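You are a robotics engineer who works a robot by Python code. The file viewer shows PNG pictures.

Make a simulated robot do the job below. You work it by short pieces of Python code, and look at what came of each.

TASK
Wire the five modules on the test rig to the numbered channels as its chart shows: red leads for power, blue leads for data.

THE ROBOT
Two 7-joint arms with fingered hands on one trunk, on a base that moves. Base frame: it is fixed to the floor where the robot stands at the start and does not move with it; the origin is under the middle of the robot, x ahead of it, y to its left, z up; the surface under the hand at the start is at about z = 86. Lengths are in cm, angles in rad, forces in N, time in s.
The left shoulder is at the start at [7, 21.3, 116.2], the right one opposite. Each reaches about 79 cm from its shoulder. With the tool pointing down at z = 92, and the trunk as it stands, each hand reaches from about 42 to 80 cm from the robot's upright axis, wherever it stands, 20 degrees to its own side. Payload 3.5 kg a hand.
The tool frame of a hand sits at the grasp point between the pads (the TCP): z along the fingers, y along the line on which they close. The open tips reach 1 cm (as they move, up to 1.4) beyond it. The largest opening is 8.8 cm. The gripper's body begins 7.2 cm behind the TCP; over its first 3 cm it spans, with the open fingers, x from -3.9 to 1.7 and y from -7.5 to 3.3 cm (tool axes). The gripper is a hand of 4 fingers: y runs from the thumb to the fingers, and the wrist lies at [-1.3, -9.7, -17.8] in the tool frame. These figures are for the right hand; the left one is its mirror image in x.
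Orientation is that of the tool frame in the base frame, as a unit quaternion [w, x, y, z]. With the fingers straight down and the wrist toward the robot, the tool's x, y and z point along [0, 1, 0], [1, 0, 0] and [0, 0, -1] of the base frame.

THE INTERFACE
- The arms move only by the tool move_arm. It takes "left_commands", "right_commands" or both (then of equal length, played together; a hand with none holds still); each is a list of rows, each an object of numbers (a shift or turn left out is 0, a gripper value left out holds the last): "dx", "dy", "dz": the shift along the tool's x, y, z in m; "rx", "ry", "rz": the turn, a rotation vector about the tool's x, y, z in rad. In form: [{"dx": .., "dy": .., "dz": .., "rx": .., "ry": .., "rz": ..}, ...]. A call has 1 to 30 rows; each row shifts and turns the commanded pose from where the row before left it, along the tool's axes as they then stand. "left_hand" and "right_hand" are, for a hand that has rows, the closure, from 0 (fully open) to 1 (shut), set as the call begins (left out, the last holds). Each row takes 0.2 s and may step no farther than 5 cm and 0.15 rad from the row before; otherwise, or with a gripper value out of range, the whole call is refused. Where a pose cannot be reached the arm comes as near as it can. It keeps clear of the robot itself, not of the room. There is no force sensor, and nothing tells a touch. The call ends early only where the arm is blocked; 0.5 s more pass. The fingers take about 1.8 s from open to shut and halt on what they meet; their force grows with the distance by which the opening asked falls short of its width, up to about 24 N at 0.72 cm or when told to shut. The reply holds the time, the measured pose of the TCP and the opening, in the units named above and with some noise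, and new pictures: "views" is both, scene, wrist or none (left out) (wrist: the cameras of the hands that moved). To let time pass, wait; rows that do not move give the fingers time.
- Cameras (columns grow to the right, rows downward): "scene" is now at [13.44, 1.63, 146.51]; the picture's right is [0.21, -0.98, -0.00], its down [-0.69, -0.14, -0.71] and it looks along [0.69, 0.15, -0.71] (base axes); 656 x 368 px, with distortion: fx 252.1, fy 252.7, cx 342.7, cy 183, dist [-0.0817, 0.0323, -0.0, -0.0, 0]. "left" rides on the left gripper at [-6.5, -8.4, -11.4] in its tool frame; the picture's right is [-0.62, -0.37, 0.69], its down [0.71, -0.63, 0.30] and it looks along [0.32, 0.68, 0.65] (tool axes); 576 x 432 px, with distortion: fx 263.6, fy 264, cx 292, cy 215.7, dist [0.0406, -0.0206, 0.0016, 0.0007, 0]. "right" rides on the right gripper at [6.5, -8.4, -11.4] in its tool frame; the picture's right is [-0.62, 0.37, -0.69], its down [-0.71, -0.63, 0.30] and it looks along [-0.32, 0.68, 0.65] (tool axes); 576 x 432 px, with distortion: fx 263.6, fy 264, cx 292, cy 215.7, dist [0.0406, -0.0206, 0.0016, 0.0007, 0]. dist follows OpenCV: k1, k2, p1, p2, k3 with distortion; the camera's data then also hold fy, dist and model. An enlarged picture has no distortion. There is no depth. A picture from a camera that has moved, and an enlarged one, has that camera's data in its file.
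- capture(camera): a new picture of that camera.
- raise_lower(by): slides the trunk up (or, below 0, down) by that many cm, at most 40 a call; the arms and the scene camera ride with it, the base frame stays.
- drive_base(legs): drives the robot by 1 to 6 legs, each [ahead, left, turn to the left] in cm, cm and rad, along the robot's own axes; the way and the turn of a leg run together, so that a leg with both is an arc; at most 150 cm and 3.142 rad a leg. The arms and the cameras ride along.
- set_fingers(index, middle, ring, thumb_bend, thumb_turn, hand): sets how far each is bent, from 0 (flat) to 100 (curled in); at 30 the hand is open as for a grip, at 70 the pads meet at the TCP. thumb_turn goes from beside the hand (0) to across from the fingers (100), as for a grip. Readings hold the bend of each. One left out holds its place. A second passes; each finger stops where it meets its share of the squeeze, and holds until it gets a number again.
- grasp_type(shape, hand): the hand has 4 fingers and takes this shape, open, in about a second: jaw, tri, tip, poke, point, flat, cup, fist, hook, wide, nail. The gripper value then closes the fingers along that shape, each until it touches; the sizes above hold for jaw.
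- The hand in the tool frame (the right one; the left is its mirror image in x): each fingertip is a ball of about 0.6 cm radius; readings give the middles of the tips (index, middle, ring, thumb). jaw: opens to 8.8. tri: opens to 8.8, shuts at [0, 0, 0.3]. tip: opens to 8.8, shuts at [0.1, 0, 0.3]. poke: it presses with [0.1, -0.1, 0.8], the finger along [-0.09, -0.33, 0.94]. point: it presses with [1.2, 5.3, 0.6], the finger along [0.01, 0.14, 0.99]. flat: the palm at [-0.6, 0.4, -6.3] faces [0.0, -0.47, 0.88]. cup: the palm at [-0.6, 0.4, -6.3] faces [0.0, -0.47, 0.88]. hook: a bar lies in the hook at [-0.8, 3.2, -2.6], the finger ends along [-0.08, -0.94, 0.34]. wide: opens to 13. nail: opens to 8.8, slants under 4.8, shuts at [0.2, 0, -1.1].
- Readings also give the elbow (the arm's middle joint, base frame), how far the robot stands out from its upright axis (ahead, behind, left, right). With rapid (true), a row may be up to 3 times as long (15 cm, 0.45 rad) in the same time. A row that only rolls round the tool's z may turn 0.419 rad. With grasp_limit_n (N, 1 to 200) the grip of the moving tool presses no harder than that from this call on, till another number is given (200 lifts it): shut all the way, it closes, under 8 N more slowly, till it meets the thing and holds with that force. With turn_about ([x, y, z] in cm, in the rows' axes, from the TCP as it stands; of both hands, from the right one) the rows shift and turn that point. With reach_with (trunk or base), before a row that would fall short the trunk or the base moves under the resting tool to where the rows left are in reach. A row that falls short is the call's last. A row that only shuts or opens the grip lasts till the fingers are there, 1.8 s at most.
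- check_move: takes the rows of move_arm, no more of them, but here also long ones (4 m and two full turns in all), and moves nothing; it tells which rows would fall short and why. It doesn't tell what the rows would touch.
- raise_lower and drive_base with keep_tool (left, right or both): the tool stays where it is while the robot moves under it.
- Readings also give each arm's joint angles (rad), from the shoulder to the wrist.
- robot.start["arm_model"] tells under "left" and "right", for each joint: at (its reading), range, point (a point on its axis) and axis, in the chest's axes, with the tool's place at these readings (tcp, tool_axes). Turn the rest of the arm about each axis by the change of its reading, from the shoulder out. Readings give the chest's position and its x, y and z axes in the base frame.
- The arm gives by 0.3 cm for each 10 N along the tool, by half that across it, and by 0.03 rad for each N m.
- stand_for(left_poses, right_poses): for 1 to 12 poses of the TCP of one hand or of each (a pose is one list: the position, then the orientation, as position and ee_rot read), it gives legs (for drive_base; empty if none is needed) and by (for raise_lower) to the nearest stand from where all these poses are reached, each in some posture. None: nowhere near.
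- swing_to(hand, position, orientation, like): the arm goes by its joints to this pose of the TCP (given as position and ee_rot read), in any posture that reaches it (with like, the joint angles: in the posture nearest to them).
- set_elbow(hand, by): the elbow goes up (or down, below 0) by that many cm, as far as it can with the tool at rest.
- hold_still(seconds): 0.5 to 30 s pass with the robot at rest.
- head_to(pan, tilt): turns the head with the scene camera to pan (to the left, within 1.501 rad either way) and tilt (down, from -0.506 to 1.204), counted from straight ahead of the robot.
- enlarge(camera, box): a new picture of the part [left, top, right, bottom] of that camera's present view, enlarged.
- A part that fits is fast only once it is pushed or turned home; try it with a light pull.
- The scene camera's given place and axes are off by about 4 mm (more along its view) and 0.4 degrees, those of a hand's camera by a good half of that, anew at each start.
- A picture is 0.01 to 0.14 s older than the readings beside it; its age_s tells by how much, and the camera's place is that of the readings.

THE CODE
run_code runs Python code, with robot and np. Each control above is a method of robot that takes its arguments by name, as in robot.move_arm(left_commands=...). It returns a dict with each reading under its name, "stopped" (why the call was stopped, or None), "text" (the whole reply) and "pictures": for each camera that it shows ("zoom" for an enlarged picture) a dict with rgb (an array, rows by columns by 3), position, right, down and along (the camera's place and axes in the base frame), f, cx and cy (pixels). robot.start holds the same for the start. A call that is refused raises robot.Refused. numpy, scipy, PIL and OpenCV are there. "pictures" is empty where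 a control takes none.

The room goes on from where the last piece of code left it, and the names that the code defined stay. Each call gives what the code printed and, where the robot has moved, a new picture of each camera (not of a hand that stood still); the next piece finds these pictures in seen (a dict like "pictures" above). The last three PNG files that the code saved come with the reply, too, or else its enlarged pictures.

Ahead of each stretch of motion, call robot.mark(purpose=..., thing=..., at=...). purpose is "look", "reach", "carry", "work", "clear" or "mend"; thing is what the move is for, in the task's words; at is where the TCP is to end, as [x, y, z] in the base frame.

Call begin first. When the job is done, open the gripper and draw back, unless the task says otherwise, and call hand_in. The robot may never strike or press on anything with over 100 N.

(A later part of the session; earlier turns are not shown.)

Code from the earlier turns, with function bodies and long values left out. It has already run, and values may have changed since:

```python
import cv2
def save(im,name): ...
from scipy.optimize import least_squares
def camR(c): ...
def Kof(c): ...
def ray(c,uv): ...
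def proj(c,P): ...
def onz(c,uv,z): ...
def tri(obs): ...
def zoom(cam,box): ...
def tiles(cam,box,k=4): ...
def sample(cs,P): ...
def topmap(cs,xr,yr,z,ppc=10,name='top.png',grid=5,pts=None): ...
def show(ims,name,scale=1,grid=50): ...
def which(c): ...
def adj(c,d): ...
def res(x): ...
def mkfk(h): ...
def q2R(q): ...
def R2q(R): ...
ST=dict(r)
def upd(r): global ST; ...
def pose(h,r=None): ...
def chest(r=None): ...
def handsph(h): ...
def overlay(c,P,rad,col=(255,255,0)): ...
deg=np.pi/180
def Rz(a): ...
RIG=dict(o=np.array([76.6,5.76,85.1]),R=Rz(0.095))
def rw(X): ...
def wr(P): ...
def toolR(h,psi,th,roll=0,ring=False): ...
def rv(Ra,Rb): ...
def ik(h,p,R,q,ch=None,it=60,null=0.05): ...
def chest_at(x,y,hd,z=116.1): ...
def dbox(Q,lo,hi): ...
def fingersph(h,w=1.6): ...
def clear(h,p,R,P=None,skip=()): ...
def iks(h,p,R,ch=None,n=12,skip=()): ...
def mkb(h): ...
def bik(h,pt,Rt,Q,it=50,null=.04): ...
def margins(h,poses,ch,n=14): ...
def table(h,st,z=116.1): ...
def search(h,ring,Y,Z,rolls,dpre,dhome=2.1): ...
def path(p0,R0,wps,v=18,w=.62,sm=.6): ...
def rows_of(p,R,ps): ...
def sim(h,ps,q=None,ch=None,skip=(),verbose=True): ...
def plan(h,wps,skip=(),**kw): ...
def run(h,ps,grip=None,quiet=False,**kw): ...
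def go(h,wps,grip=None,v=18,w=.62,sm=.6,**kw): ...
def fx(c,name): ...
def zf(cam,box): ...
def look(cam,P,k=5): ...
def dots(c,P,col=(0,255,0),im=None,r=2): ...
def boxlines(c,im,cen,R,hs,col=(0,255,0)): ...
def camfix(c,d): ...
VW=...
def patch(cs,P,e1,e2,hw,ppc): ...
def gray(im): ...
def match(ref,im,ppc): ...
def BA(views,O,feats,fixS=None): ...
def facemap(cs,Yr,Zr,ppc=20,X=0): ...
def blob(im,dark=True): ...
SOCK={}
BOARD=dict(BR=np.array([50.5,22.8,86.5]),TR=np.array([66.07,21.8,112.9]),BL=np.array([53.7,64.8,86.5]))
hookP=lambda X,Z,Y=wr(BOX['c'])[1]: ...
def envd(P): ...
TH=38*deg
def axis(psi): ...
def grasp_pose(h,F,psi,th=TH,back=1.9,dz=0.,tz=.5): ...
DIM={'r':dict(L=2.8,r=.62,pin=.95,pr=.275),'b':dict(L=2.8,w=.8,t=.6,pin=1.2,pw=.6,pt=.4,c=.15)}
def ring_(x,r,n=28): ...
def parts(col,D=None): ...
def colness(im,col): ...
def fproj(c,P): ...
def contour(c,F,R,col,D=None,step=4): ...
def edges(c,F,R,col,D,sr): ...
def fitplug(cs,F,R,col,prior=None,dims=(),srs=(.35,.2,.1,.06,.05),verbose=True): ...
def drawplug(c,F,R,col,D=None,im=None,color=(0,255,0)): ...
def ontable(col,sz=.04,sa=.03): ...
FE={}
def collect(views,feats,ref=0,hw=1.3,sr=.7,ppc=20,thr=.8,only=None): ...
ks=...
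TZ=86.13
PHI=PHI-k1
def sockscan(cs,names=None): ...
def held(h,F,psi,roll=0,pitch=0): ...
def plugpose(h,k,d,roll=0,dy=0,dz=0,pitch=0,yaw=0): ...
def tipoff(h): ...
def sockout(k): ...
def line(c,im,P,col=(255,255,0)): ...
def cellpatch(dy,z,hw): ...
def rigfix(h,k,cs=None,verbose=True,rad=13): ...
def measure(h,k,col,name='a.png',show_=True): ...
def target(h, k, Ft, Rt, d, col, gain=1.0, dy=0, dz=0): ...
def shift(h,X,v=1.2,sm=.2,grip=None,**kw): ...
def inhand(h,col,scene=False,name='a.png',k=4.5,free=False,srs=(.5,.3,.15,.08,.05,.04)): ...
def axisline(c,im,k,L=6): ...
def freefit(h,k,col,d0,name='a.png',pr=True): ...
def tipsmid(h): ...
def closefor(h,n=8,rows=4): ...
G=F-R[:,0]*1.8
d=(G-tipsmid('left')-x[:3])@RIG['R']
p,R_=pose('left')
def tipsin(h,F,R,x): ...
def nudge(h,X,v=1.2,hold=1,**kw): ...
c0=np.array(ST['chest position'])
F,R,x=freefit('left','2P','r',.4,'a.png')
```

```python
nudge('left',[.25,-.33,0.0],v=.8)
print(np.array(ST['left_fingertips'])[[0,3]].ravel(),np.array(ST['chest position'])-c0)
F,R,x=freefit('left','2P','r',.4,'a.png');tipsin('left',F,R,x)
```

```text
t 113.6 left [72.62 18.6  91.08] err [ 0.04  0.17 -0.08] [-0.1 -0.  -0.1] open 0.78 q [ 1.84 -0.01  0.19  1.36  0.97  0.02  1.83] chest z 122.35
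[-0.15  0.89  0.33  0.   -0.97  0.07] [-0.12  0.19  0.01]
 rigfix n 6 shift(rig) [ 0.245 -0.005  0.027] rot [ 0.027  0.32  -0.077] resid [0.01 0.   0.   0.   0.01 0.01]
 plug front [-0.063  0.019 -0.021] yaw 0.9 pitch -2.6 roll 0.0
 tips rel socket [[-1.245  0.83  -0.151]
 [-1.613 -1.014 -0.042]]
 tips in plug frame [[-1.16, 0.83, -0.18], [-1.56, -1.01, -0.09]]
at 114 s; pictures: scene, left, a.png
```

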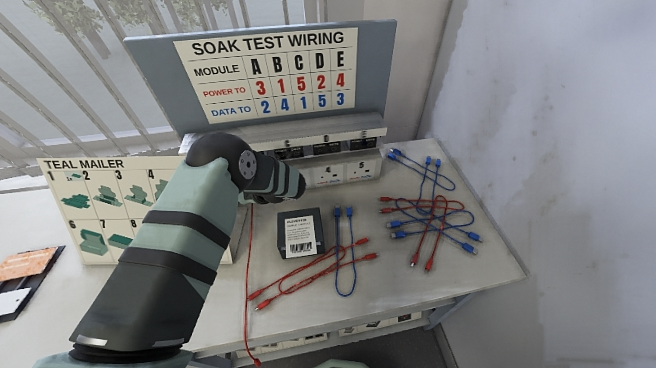

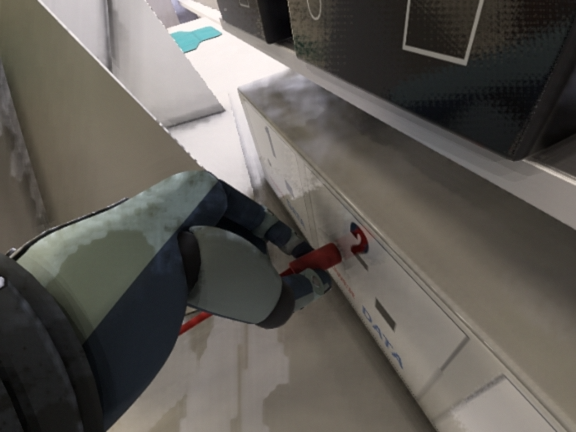

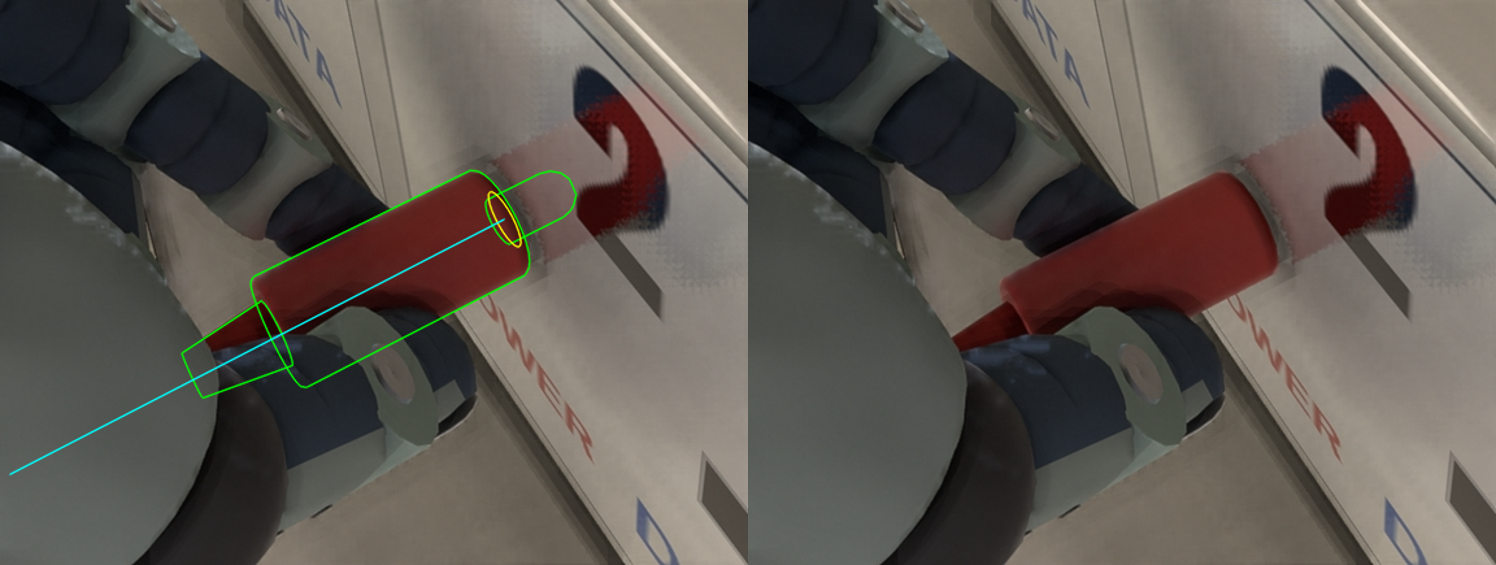

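```python
nudge('left',[.25,-.1,0.0],v=1,hold=0)
F,R,x=freefit('left','2P','r',.05,'a.png');tipsin('left',F,R,x)
nudge('left',[-1.2,.1,0.0],v=2,hold=0)
print(np.array(ST['left_fingertips'])[[0,3]].ravel(),np.array(ST['chest position'])-c0)
F,R,x=freefit('left','2P','r',.05,'b.png');tipsin('left',F,R,x)
```

```text
t 114.5 left [72.72 18.48 91.05] err [-0.16 -0.05 -0.03] [0. 0. 0.] open 0.78 q [ 1.83 -0.01  0.19  1.35  0.97  0.01  1.83] chest z 122.36
 rigfix n 8 shift(rig) [-0.017  0.071  0.135] rot [0.038 0.046 0.054] resid [0.02 0.   0.   0.   0.01 0.06 0.01 0.01]
 plug front [ 0.     0.01  -0.036] yaw 2.2 pitch -0.9 roll -0.0
 tips rel socket [[-1.419  0.777 -0.073]
 [-1.788 -1.068  0.036]]
 tips in plug frame [[-1.39, 0.82, -0.06], [-1.83, -1.01, 0.04]]
t 116.0 left [72.41 18.46 90.99] err [ 0.89  0.   -0.06] [ 0.4 -0.4  0.1] open 0.77 q [ 1.85 -0.01  0.2   1.4   0.97  0.05  1.86] chest z 122.32
[-0.08  0.76  0.35 -0.29 -1.    0.05] [ 0.27  0.1  -0.02]
 rigfix n 9 shift(rig) [0.162 0.053 0.014] rot [-0.008  0.086 -0.125] resid [0.   0.02 0.   0.   0.   0.   0.04 0.01 0.  ]
 plug front [-0.008  0.023 -0.037] yaw 3.0 pitch -2.9 roll 0.0
 tips rel socket [[-1.595  0.64  -0.315]
 [-1.709 -1.116  0.053]]
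 tips in plug frame [[-1.54, 0.7, -0.36], [-1.76, -1.05, 0.0]]
at 116 s; pictures: scene, a.png, b.png
```

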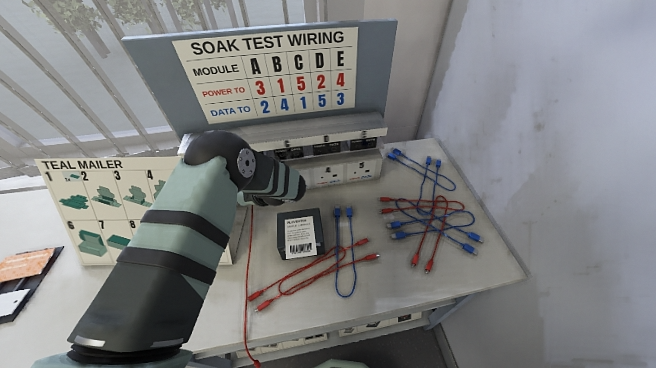

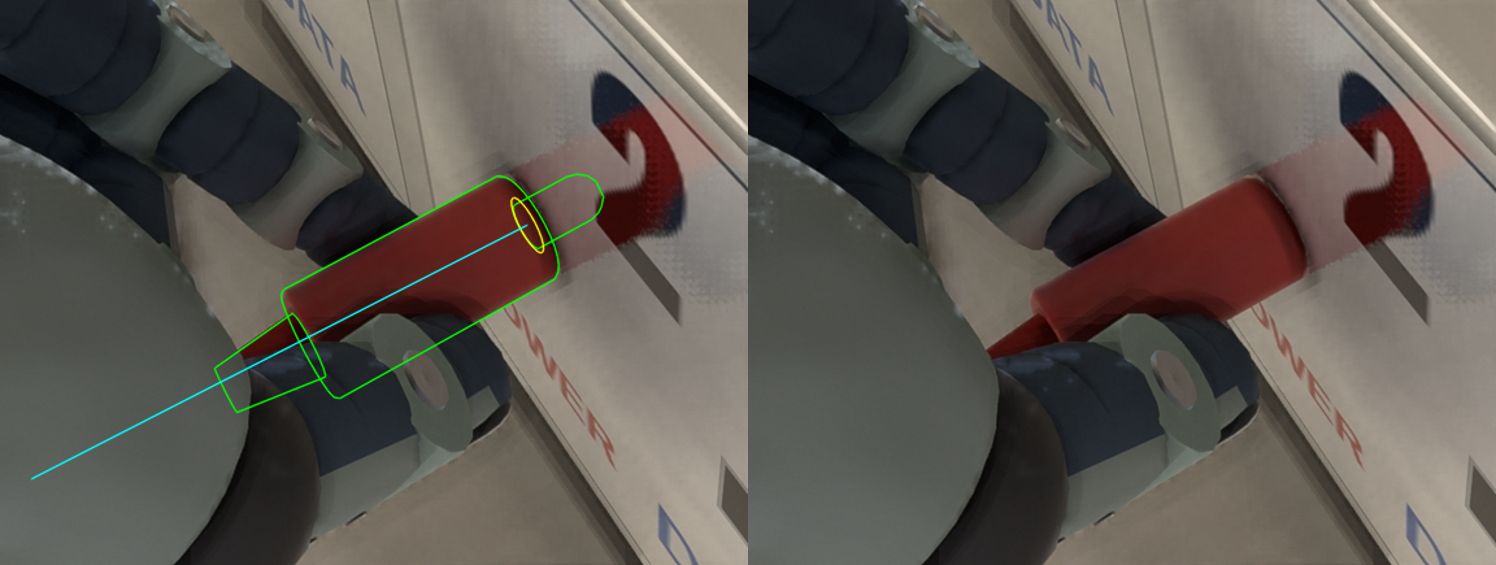

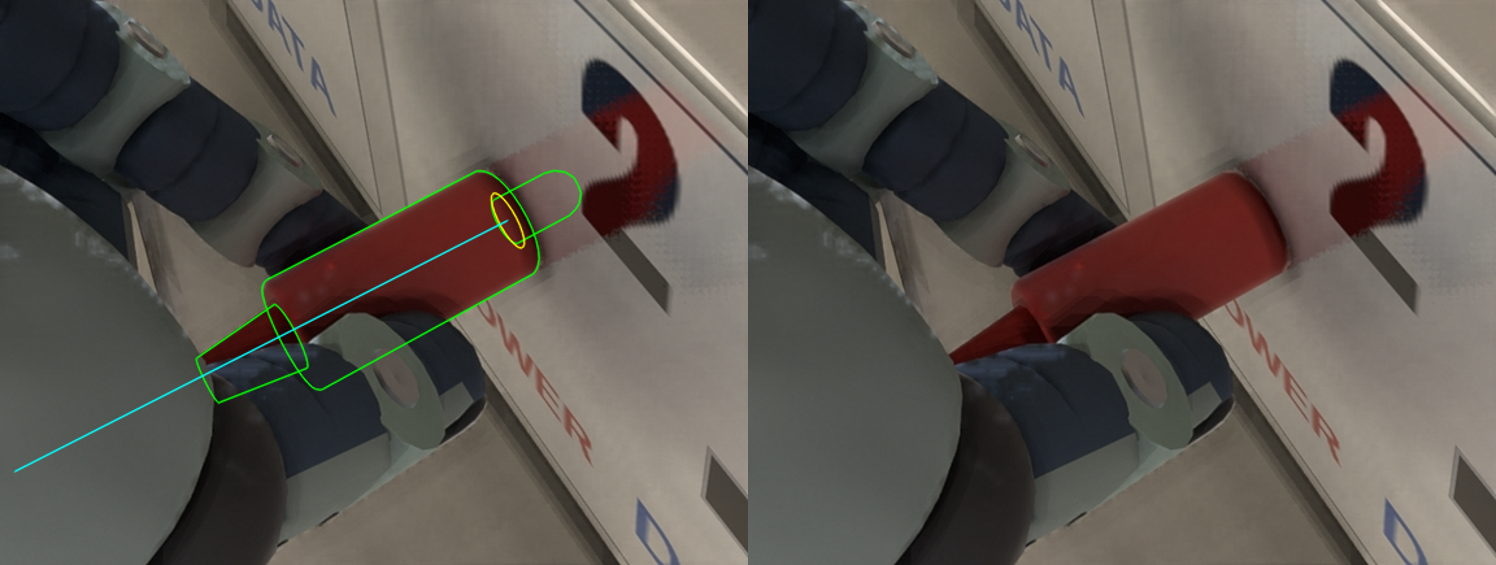

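```python
DONE={'2P':'R1'}
CARD0={k:FE[k][0].copy() for k in ks if k[0]=='c'};BOARD0={k:v.copy() for k,v in BOARD.items()}
p,R=pose('left');Rs=toolR('left',PHI,TH)
edge=lambda Z: BOARD['BR']+(BOARD['TR']-BOARD['BR'])*(Z+86.1-BOARD['BR'][2])/(BOARD['TR'][2]-BOARD['BR'][2])
E=edge(12.5);print(wr(E))
st0=E-Rs@np.array([0,4.6,-4.0]);print(wr(st0))
robot.mark(purpose='clear',thing='red lead in channel 2 power')
ps=[(p,R)]*2+path(p,R,[(p+RIG['R']@[-.8,0,3],R,8),(st0+RIG['R']@[0,-.5,0],Rs)],v=12);sim('left',ps)
run('left',ps,grip=.7)
c=fx(robot.capture(camera='left')['pictures']['left'],'left');im=c['rgb'].copy()
u=proj(c,np.linspace(BOARD['BR'],BOARD['TR'],20));cv2.polylines(im,[u.astype(np.int32)],False,(0,255,0),1)
show([im],'a.png',scale=2,grid=0)
```

```text
[-16.187  18.266  12.51 ]
[-13.724  13.666   9.358]
sim rows 12 err 0.00 margin 0.30 q [ 2.07 -0.03  0.35  1.97  1.16  0.1   2.25] elbow [ 45.  10. 134.] {'rig': (2.0, 40, 0), 'board': (1.6, 41, 11), 'table': (4.5, 46, 0), 'wall': (56.6, 49, 10), 'box': (2.8, 19, 0)}
t 119.9 left [60.42 17.19 95.61] err [-0.38 -0.31  0.16] [ 0.1  0.  -0.2] open 2.42 q [ 2.09 -0.03  0.36  1.99  1.16  0.09  2.26] chest z 122.29
at 120 s; pictures: scene, left, a.png
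```

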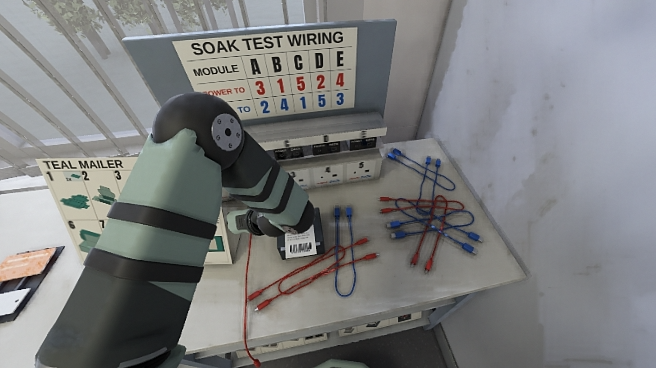

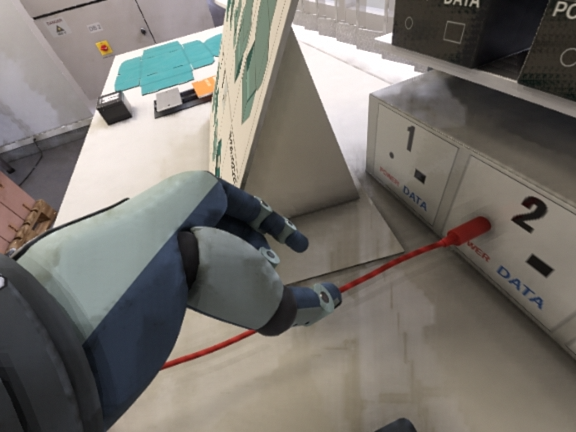

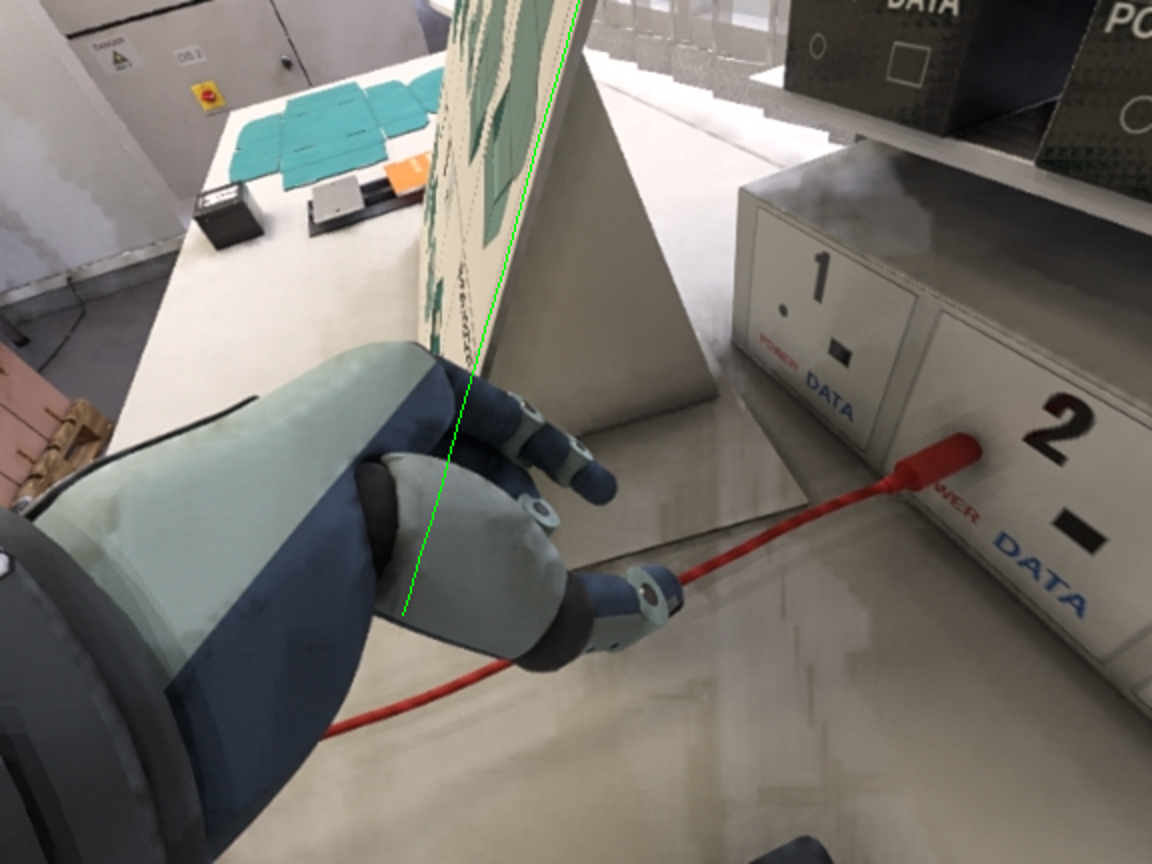

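```python
ca=look('left',[rw([-4.5,20,.5])],3)
robot.mark(purpose='work',thing='the card stand in front of channel 1')
c0=np.array(ST['chest position'])
nudge('left',[-.6,2.4,0],v=2.5,hold=0)
print(np.array(ST['chest position'])-c0,np.array(ST['left_fingertips'])[0])
cb=look('left',[rw([-4.5,20,.5])],3)
Pm=[rw([-4.35,23.93,.49]),rw([-4.6,15.86,.49])]
show([dots(ca,Pm),dots(cb,Pm)],'a.png',scale=1.3,grid=50)
```

```text
t 121.6 left [59.65 19.52 95.63] err [0.07 0.   0.02] [-0.1 -0.   0.1] open 2.7 q [2.1  0.02 0.32 2.06 1.14 0.16 2.28] chest z 122.29
[-0.02 -0.01  0.  ] [-0.02  1.82  0.33]
at 122 s; pictures: scene, left, a.png
```

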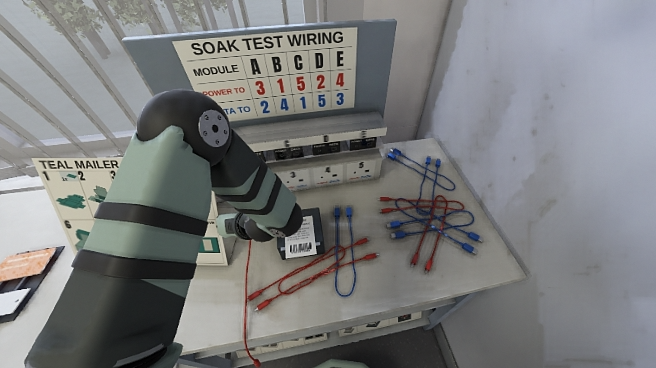

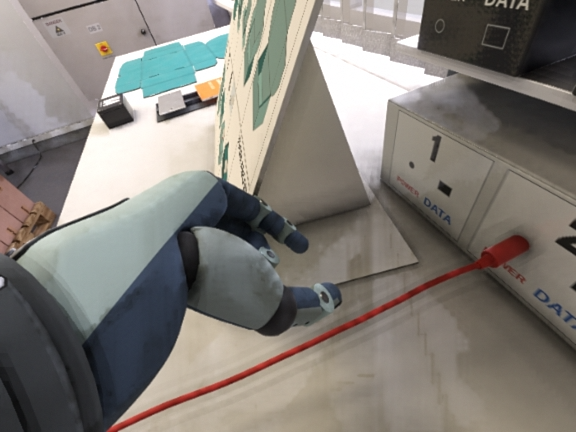

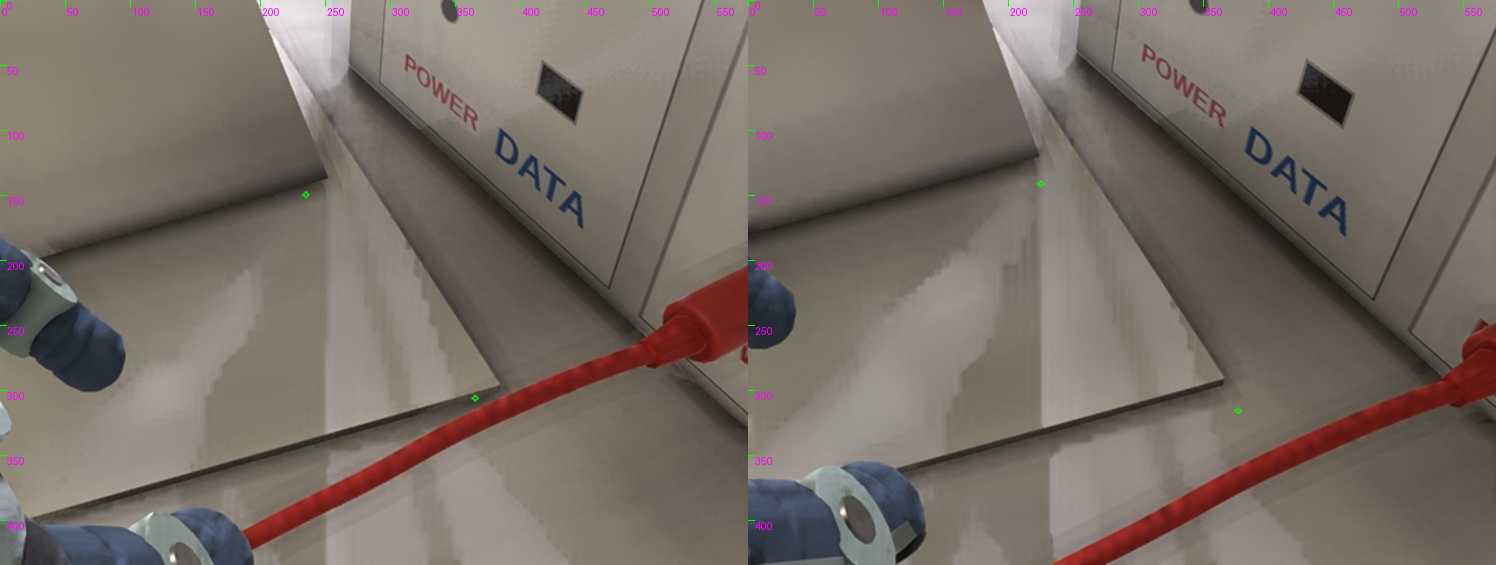

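```python
pa=onz(ca,(384,296),TZ+.3);pb=onz(cb,(366,292),TZ+.3);print(wr(pa),wr(pb),wr(onz(ca,(252,137),TZ+.3)),wr(onz(cb,(223,120),TZ+.3)))
def standshift(g=(0,0,0),ret=False):
    cs=[fx(c,'scene') for c in tiles('scene',STBOX,3)];ref=[fx(c,'scene') for c in VW[11][1]]
    C=np.mean([BOARD0['BR'],BOARD0['BL']],0);x=np.array(g,float)
    T=lambda x,P:(P-C)@Rz(x[2]).T+C+[x[0],x[1],0]
    for sr in (2.2,.6):
        M=[]
        for k,P in CARD0.items():
            e1,e2=FE[k][1],FE[k][2];a,b=Rz(x[2])@e1,Rz(x[2])@e2
            d,s=match(patch(ref,P,e1,e2,1.3,12),patch(cs,T(x,P),a,b,1.3+sr,12),12)
            if s>.82: v=T(x,P)+d[0]*a+d[1]*b-cs[0]['position'];M.append((P,v/np.linalg.norm(v)))
        if len(M)<2: print('few',len(M));return x
        Pm=np.array([m[0] for m in M]);Dm=np.array([m[1] for m in M])
        x=least_squares(lambda x:np.cross(T(x,Pm)-cs[0]['position'],Dm).ravel()/.05,x,loss='cauchy').x
    for k in BOARD: BOARD[k]=T(x,BOARD0[k])
    mid=(BOARD0['BL']+BOARD0['TR'])/2
    print('stand n',len(M),'front centre',x[:2],'%.2f'%np.linalg.norm(x[:2]),'turn %.1f'%(x[2]/deg),'middle %.2f'%np.linalg.norm(T(x,mid)-mid),'right end',(BOARD['BR']-BOARD0['BR'])@RIG['R'],'left end',(BOARD['BL']-BOARD0['BL'])@RIG['R'])
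    return x
STBOX=[20,150,235,275]
sx=standshift((0,1,0))
```

```text
[-3.802 15.983  0.34 ] [-4.246 16.707  0.34 ] [-3.371 24.31   0.34 ] [-3.728 24.985  0.34 ]
stand n 6 front centre [-0.015  1.16 ] 1.16 turn -0.7 middle 1.06 right end [-0.153  1.203  0.   ] left end [0.357 1.109 0.   ]
at 122 s; pictures: 420_zoom.png, 421_zoom.png, 422_zoom.png
```

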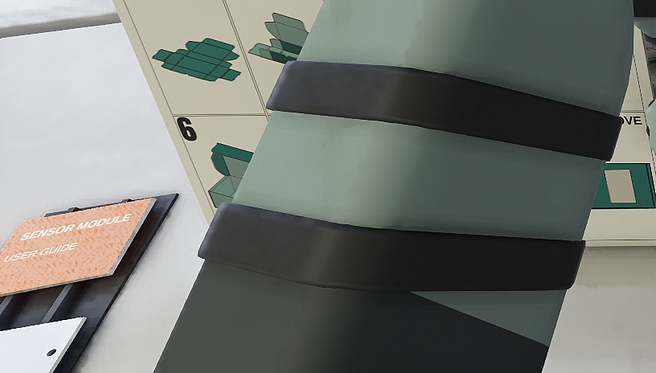

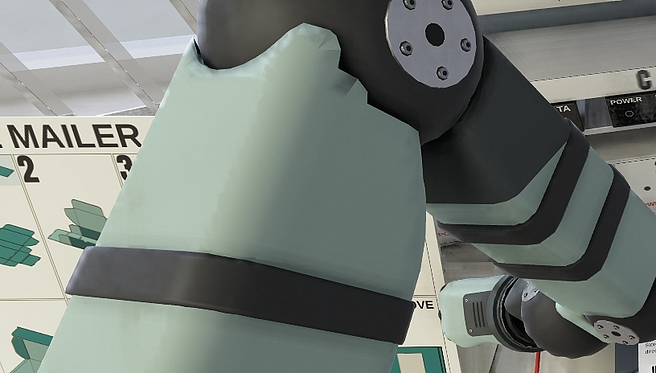

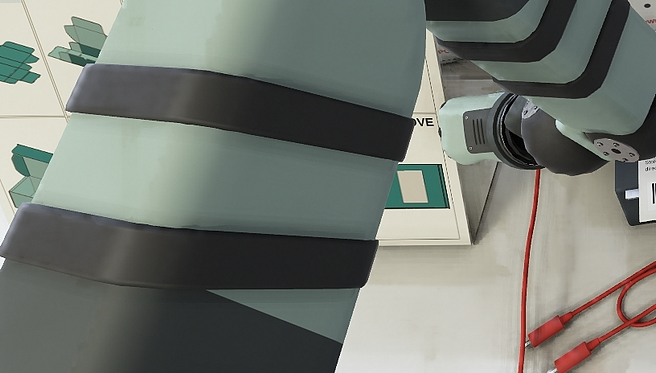

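```python
nudge('left',[-2.7,2.65,0],v=3,hold=0)
sx=standshift((-1.3,3.8,-.08))
cb=look('left',[rw([-6,22,.5])],3);show([cb],'a.png',scale=1.3,grid=50)
```

```text
t 123.7 left [56.69 21.9  95.61] err [-0.01  0.02 -0.02] [0. 0. 0.] open 2.4 q [2.11 0.04 0.29 2.2  1.15 0.24 2.38] chest z 122.29
stand n 5 front centre [-0.267  3.203] 3.21 turn -3.0 middle 2.82 right end [-1.006  3.433  0.   ] left end [1.123 2.995 0.   ]
at 124 s; pictures: scene, left, a.png
```

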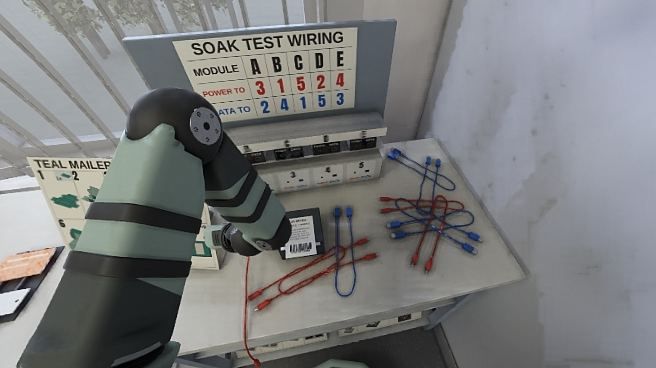

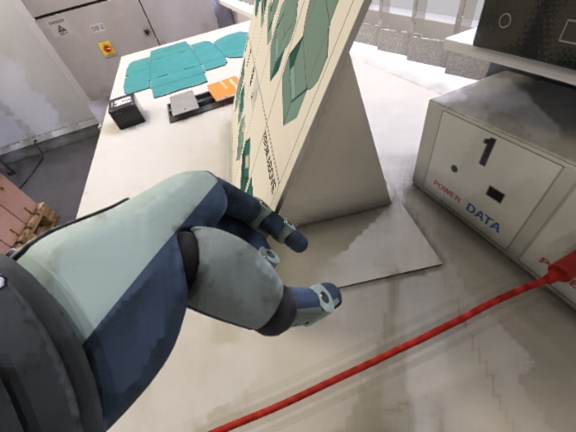

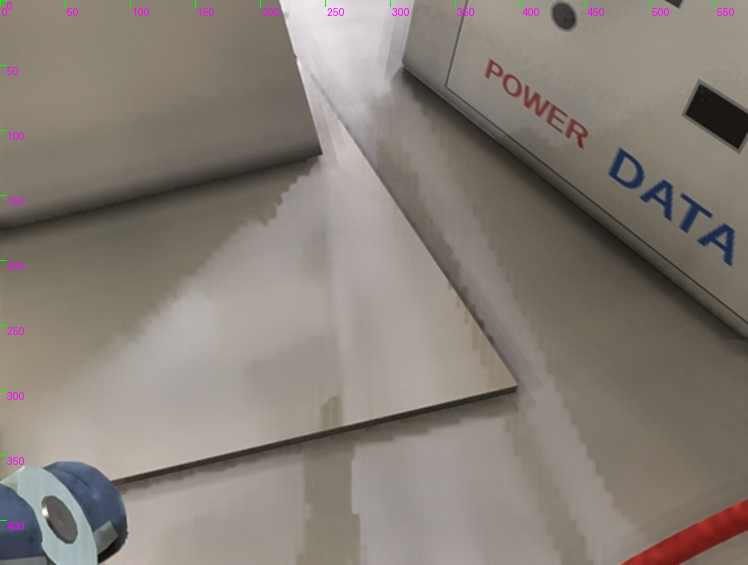

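```python
nudge('left',[-.1,1.25,-1.3],v=3,hold=0)
sx=standshift((-.3,4.3,-.06))
cb=look('left',[rw([-6,22,.5])],3)
C_=np.mean([BOARD0['BR'],BOARD0['BL']],0)
Tst=lambda P:(P-C_)@Rz(sx[2]).T+C_+[sx[0],sx[1],0]
BR0=np.array([rw([-3.4,24.3,.3]),rw([-22,27.6,.3]),rw([-11.0,25.6,19.5])])
print(wr(Tst(BR0)),wr(BOARD['TR']))
def dtri(P,T):
    n=np.cross(T[1]-T[0],T[2]-T[0]);n/=np.linalg.norm(n);h=(P-T[0])@n;Q=P-np.outer(h,n);ins=np.ones(len(P),bool);de=[]
    for i in range(3):
        a,b=T[i],T[(i+1)%3];ins&=np.cross(b-a,Q-a)@n>=0;t=np.clip((P-a)@(b-a)/((b-a)@(b-a)),0,1);de.append(np.linalg.norm(P-a-np.outer(t,b-a),axis=1))
    return np.where(ins,np.abs(h),np.min(de,0))
_envd2=envd
def envd(P):
    o=_envd2(P);o['board']=np.minimum(o['board'],dtri(P,Tst(BR0)));return o
def search(h,k,ths,rolls,dpre):
    out=[]
    for th in ths:
        for ro in rolls:
            R=toolR(h,PHI,th*deg,ro*deg)
            cs=[clear(h,rw(SOCK[k]+[-d,0,0])-R@[0,0,.35],R,skip=('wall',)) for d in (dpre,1.7)]
            out.append((min(v[0] for c in cs for v in c.values()),th,ro,cs[0]['board'],cs[0]['box'][0],cs[1]['rig']))
    return sorted(out,key=lambda o:-o[0])[:5]
print('1P',search('left','1P',[38],range(-10,41,5),3.2))
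print('1D',search('left','1D',[38],[0],3.5))
print('AP',search('left','AP',[10,20,30,38,45],range(0,91,10),3.2))
print('AD',search('left','AD',range(0,56,5),[0],3.5))
c=fx(robot.capture(camera='left')['pictures']['left'],'left');im=c['rgb'].copy()
for a,b in [(BOARD['BR'],BOARD['TR']),Tst(BR0)[[0,2]],Tst(BR0)[[0,1]]]: line(c,im,np.linspace(a,b,20),(0,255,0))
show([im],'a.png',scale=2,grid=0)
```

```text
t 124.9 left [56.46 23.02 94.34] err [-0.   -0.11  0.03] [-0.1  0.  -0.2] open 2.65 q [2.07 0.06 0.25 2.18 1.14 0.29 2.38] chest z 122.29
stand n 8 front centre [-0.034  4.392] 4.39 turn -3.4 middle 3.94 right end [-0.798  4.626  0.   ] left end [1.62  4.119 0.   ]
[[ -3.948  27.752   0.3  ]
 [-22.323  32.136   0.3  ]
 [-11.459  29.495  19.5  ]] [-8.877 20.61  26.724]
1P [(1.6, 38, 25, (1.6, 46), 2.8, (1.7, 43)), (1.4, 38, 20, (1.4, 46), 4.3, (1.7, 43)), (1.4, 38, 30, (1.7, 46), 1.4, (1.7, 43)), (1.3, 38, 15, (1.3, 46), 5.7, (1.7, 43)), (1.2, 38, 10, (1.2, 46), 7.1, (1.7, 43))]
1D [(1.7, 38, 0, (3.9, 11), 6.7, (1.7, 43))]
AP [(1.9, 45, 90, (2.2, 32), 2.2, (1.9, 43)), (1.6, 38, 60, (1.6, 32), 3.6, (1.7, 43)), (1.4, 45, 70, (1.6, 32), 1.4, (1.9, 43)), (1.2, 38, 50, (1.2, 32), 6.5, (1.7, 43)), (1.2, 45, 60, (1.2, 32), 3.3, (1.9, 43))]
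AD [(1.0, 10, 0, (1.3, 31), 17.5, (1.0, 35)), (1.0, 15, 0, (1.0, 31), 17.4, (1.2, 43)), (0.7, 20, 0, (0.7, 31), 17.3, (1.4, 43)), (0.6, 5, 0, (1.8, 31), 17.5, (0.6, 34)), (0.5, 25, 0, (0.5, 31), 17.2, (1.5, 43))]
at 125 s; pictures: scene, left, a.png
```

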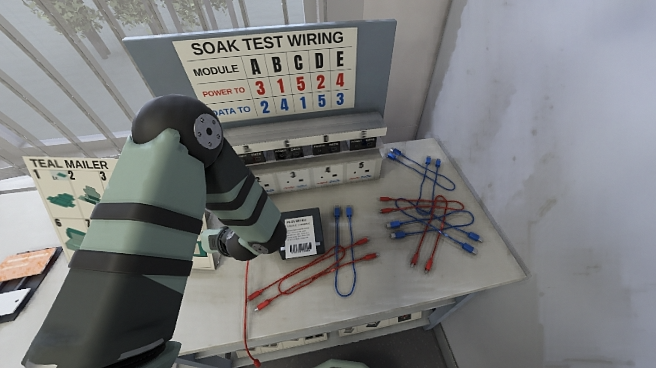

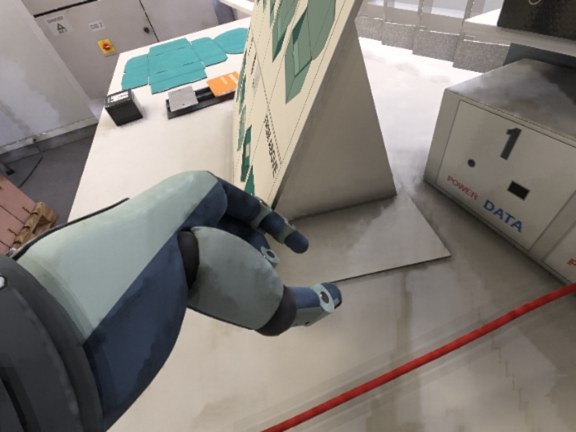

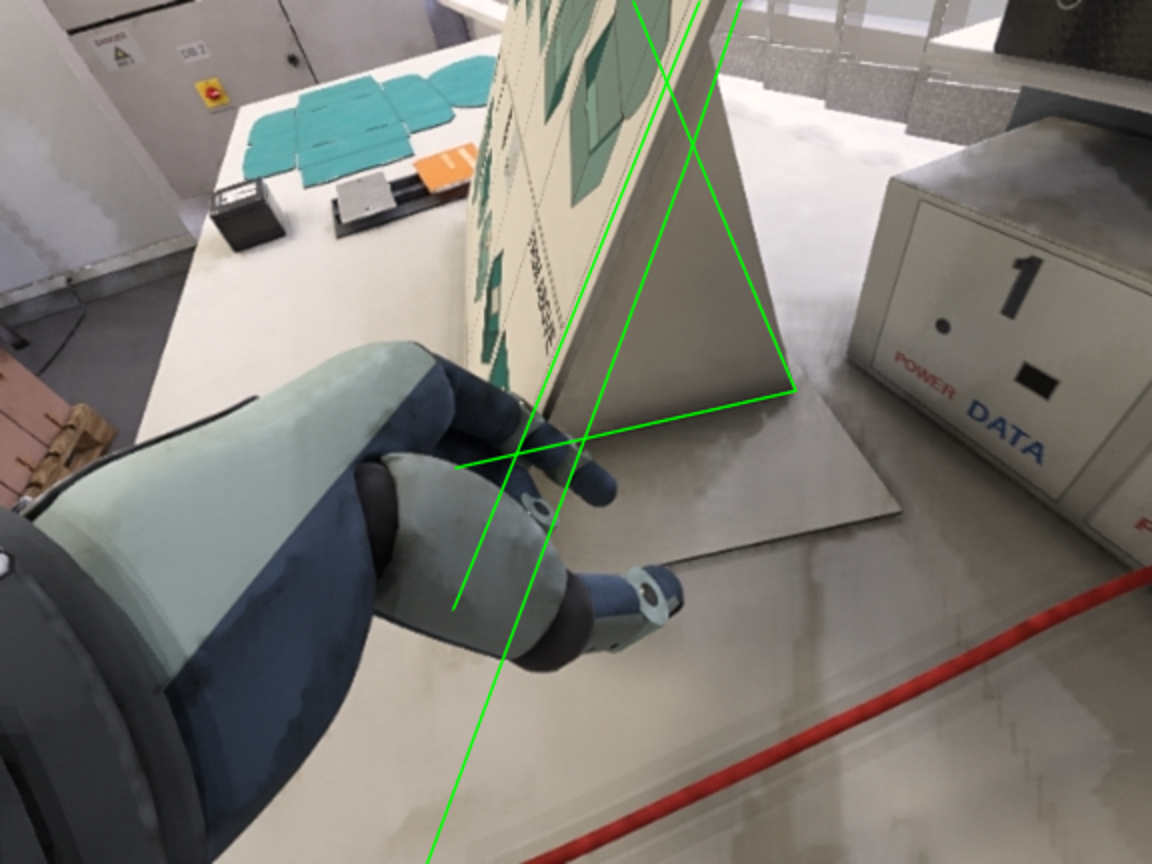

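```python
BR0[2]=rw([-6.9,25.0,26.3])
T3=[fx(c,'scene') for c in tiles('scene',[375,180,480,275],6)]
topmap(T3,(51,72),(-51,-25),TZ+.35,ppc=45,name='a.png',grid=0)
T4=[fx(c,'scene') for c in tiles('scene',[240,200,385,315],6)]
topmap(T4,(37,60),(-18,19),TZ+.35,ppc=36,name='b.png',grid=0)
T5=[fx(c,'scene') for c in tiles('scene',[385,140,465,205],6)]
topmap(T5,(68,94),(-51,-25),TZ+.35,ppc=36,name='c.png',grid=0);
```

```text
at 125 s; pictures: a.png, b.png, c.png
```

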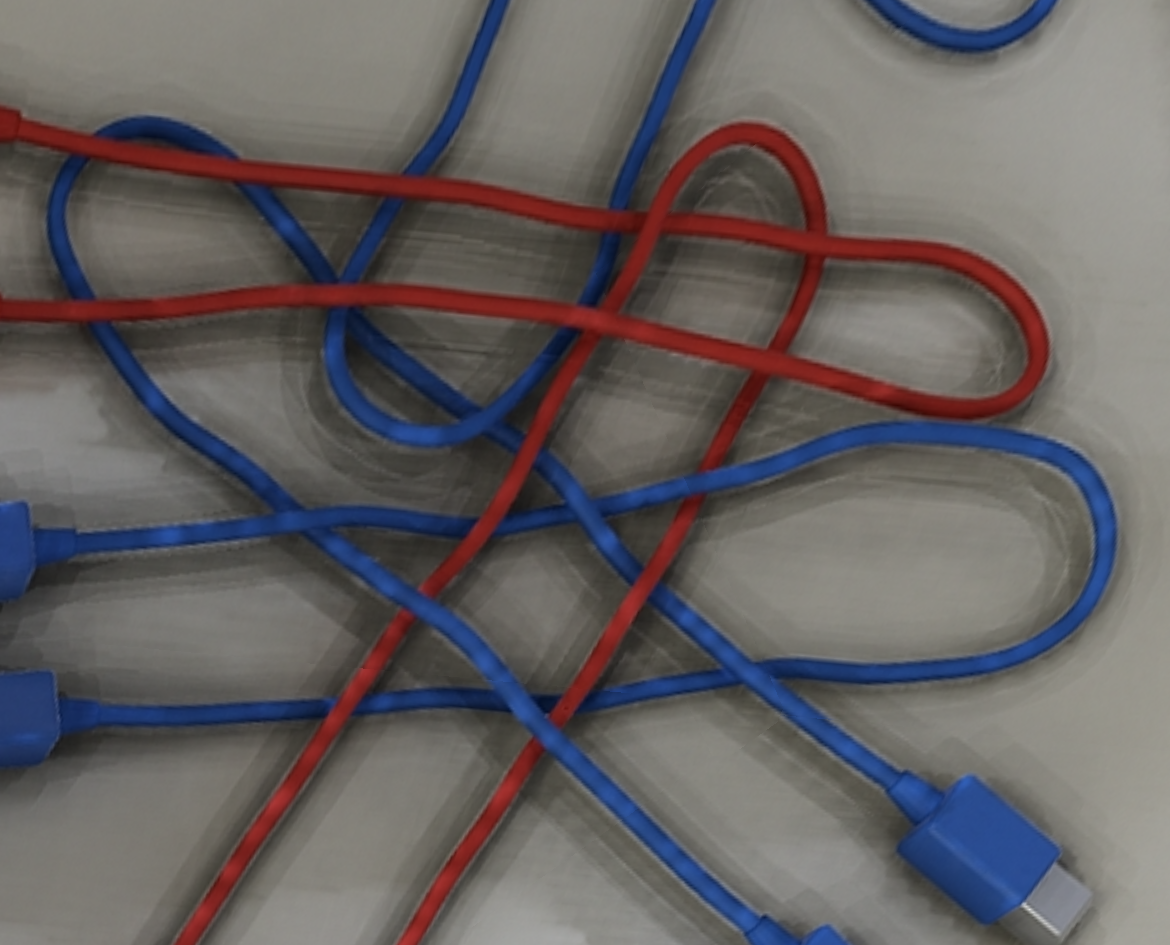

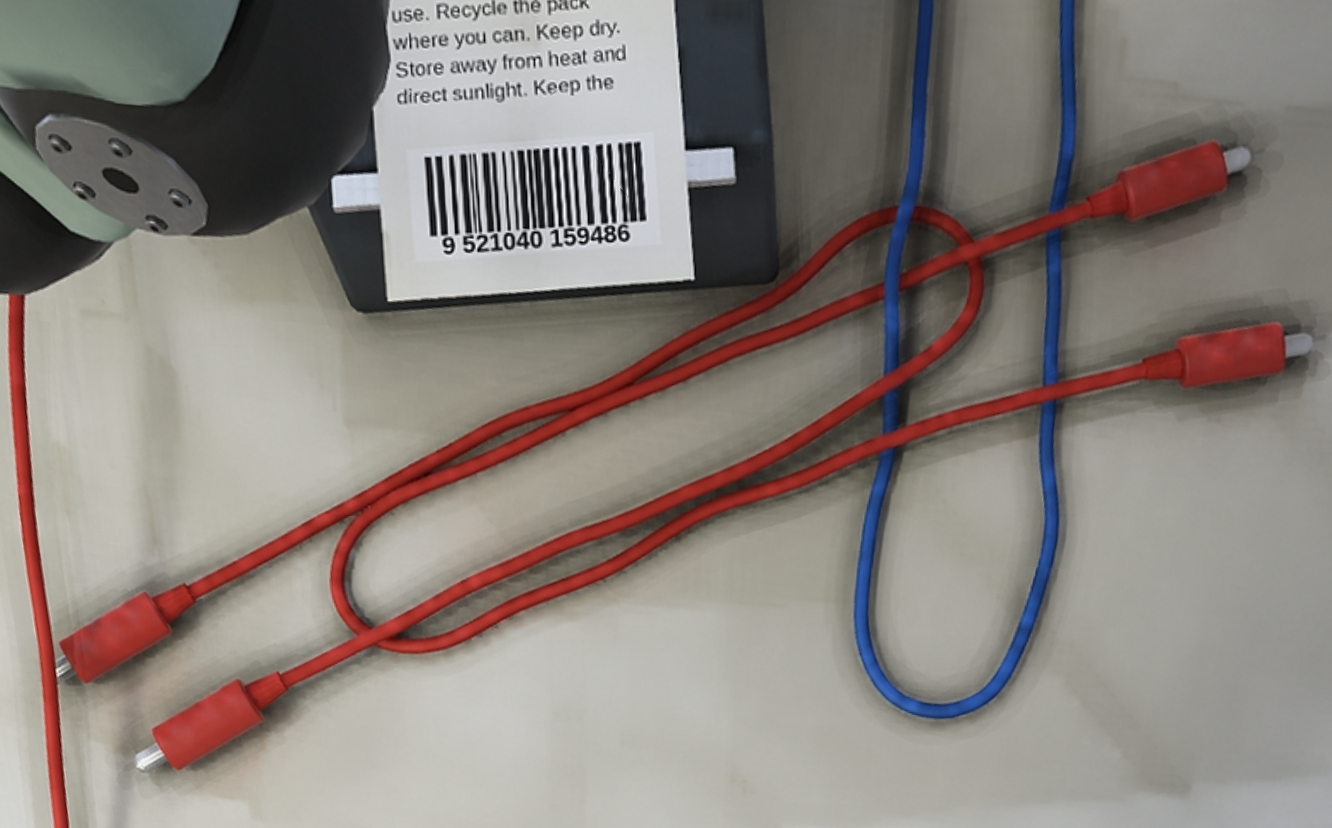

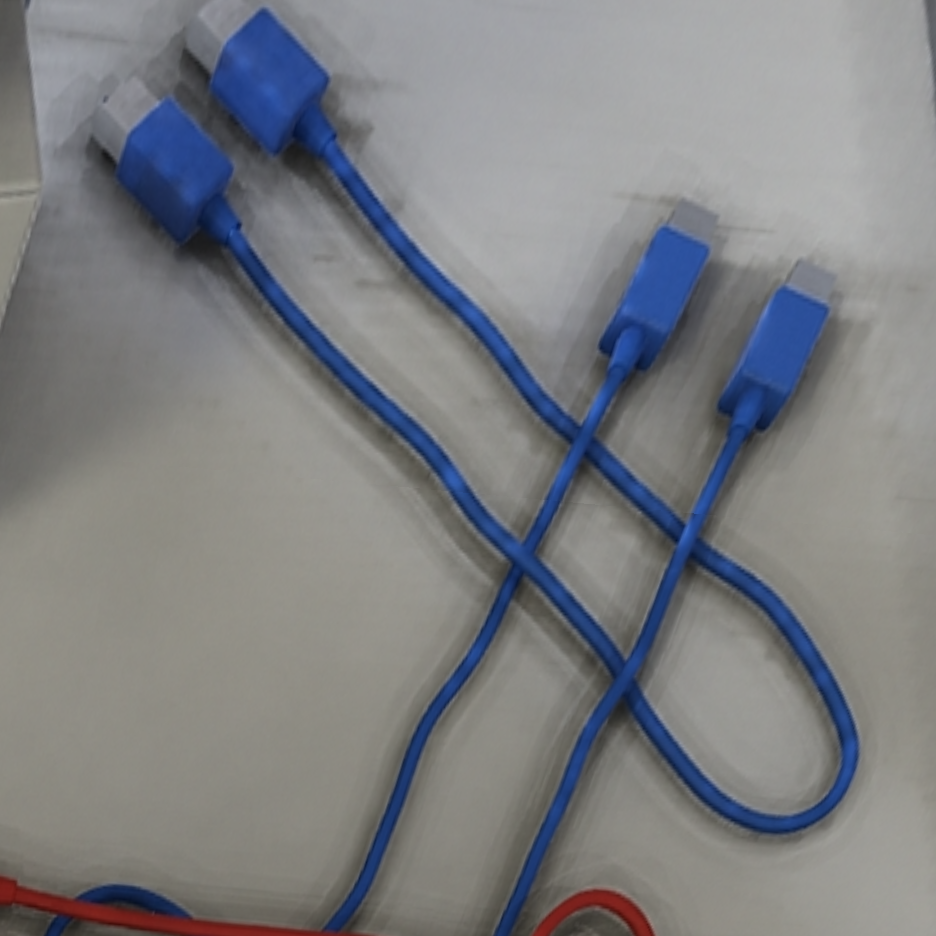

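```python
def score(c,F,R,col):
    key='_c'+col
    if key not in c: c[key]=colness(c['rgb'],col);c['_g']=cv2.GaussianBlur(c['rgb'].astype(np.float32).max(2),(0,0),.8)
    m=np.zeros(c[key].shape,np.uint8)
    for X in parts(col)[:2]: cv2.fillConvexPoly(m,cv2.convexHull(fproj(c,X@R.T+F).astype(np.float32)).astype(np.int32),1)
    o=c[key]>(.33 if col=='r' else .27);d=cv2.dilate(m,np.ones((9,9),np.uint8))>m
    return (o[m>0].mean() if m.any() else 0),(o[d].mean() if d.any() else 0)
def findplug(xy,psi,col,cam='scene',name='a.png',k=6,wide=True,pr=None):
    hgt=DIM[col]['r' if col=='r' else 't'];F=np.array([xy[0],xy[1],TZ+hgt]);c=look(cam,[F-axis(psi)*1.4],k);best=(-9,F,psi)
    if wide:
        for da in (-15,-7,0,7,15):
            a=psi+da*deg
            for u in (-.6,-.3,0,.3,.6):
                for v in (-.6,-.3,0,.3,.6):
                    F_=F-axis(psi)*1.4+axis(a)*1.4+axis(psi)*u+axis(psi+np.pi/2)*v;i,o=score(c,F_,Rz(a),col)
                    if i-o>best[0]: best=(i-o,F_,a)
    F,R,_=fitplug([c],best[1],Rz(best[2]),col,prior=pr or ontable(col,.04,.05),srs=(.25,.15,.08,.05))
    print(' score',np.round(score(c,F,R,col),2));show([drawplug(c,F,R,col)],name,scale=1.5,grid=0)
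    return F,R,np.arctan2(R[1,0],R[0,0])
Fr,Rr,psi=findplug((50.6,-17.1),-81*deg,'r')
g,Rg=grasp_pose('left',Fr,psi,back=1.9,tz=.3,dz=-.05)
p,R=pose('left')
ps=plan('left',[(p+RIG['R']@[0,-3,3],R,10),([56,0,100],toolR('left',-40*deg,TH)),(g+[0,0,5],Rg),(g+[0,0,.45],Rg,7)])
```

```text
fit r F [ 50.224 -16.501  86.774] yaw -81.0 pitch -0.3 roll -0.0 n [46] {}
 score [0.94 0.06]
sim rows 21 err 0.00 margin 0.21 q [ 1.73 -0.01  0.72  1.99  0.65  1.05  0.83] elbow [ 46.   9. 125.] {'rig': (17.3, 43, 0), 'board': (0.5, 41, 0), 'table': (0.9, 46, 20), 'wall': (43.9, 36, 16), 'box': (2.5, 46, 12)}
check: every row is in reach
left fingertips at the last pose, as now bent (base frame): [[51.8, -14.2, 87.0], [49.1, -11.4, 90.0], [48.6, -10.0, 89.6], [48.0, -14.8, 87.0]]
at 125 s; pictures: scene, a.png
```

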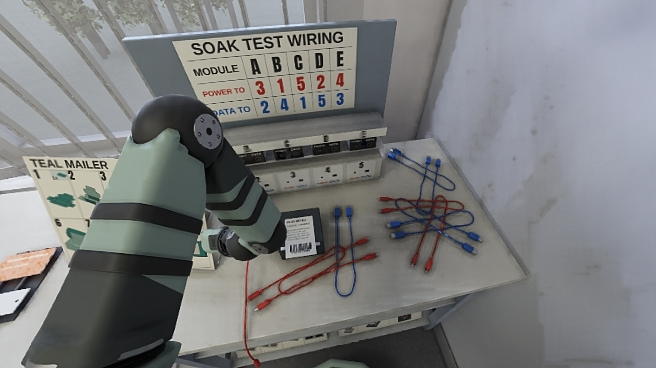

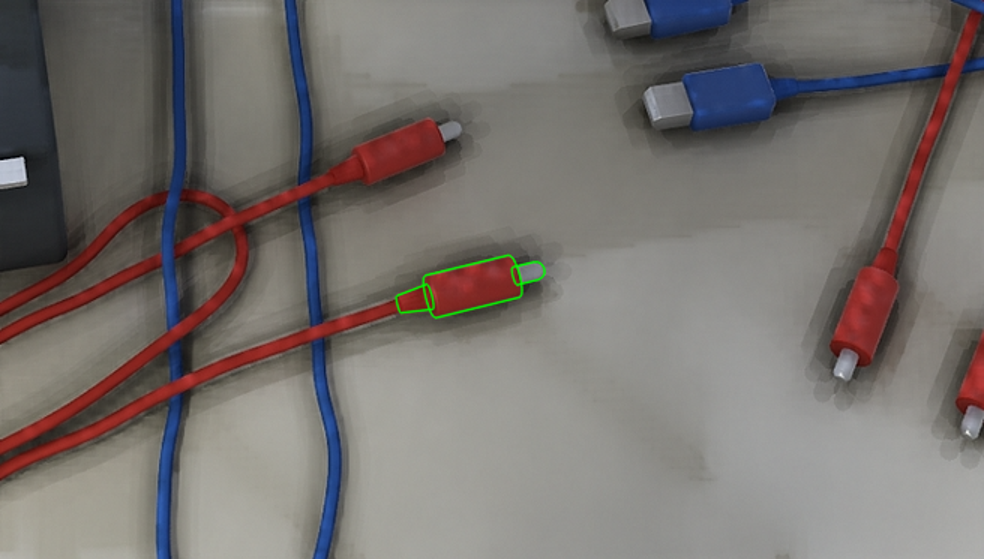

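```python
def atplug(h,col,F,Rp,name='a.png',back=1.9,dz=-.05,th=None):
    c=look(h,[F-Rp[:,0]*1.5],4)
    F2,R2,_=fitplug([c],F,Rp,col,prior=ontable(col,.1,.05),srs=(.5,.3,.15,.08,.05));sc=score(c,F2,R2,col)
    psi=np.arctan2(R2[1,0],R2[0,0]);F3=F2.copy();hgt=DIM[col]['r' if col=='r' else 't']
    G=F2-R2[:,0]*back;G[2]=max(.5*(G[2]+TZ+hgt),G[2]-.1)+dz
    p,R=pose(h);ft=np.array(ST[h+'_fingertips'])[[0,3]]
    Rg=toolR(h,psi,TH if th is None else th);g=G-Rg@np.array([0,0,.33])
    print(' score',np.round(sc,2),'tips in plug frame',((ft@R.T+p-F2)@R2).round(2).tolist(),'move',(g-p).round(2),(rv(R,Rg)/deg).round(1))
    show([drawplug(c,F2,R2,col)],name,scale=1.5,grid=0);return F2,R2,g,Rg
robot.mark(purpose='reach',thing='red lead for channel 1 power',at=g.tolist())
run('left',ps,grip=.68)
F2,R2,g,Rg=atplug('left','r',Fr,Rr)
```

```text
t 129.5 left [ 49.8  -14.37  87.15] err [-0.1   0.07 -0.26] [0.1 0.2 0.3] open 2.74 q [ 1.83 -0.2   0.58  2.01  0.66  1.01  1.09] chest z 122.18
fit r F [ 50.123 -16.423  86.647] yaw -79.6 pitch -3.0 roll 0.0 n [154] {}
 score [0.97 0.07] tips in plug frame [[-1.78, 2.0, 0.08], [-1.97, -2.06, 0.19]] move [-0.05  0.01 -0.18] [-1.  -0.2 -1.5]
at 130 s; pictures: scene, left, a.png
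```

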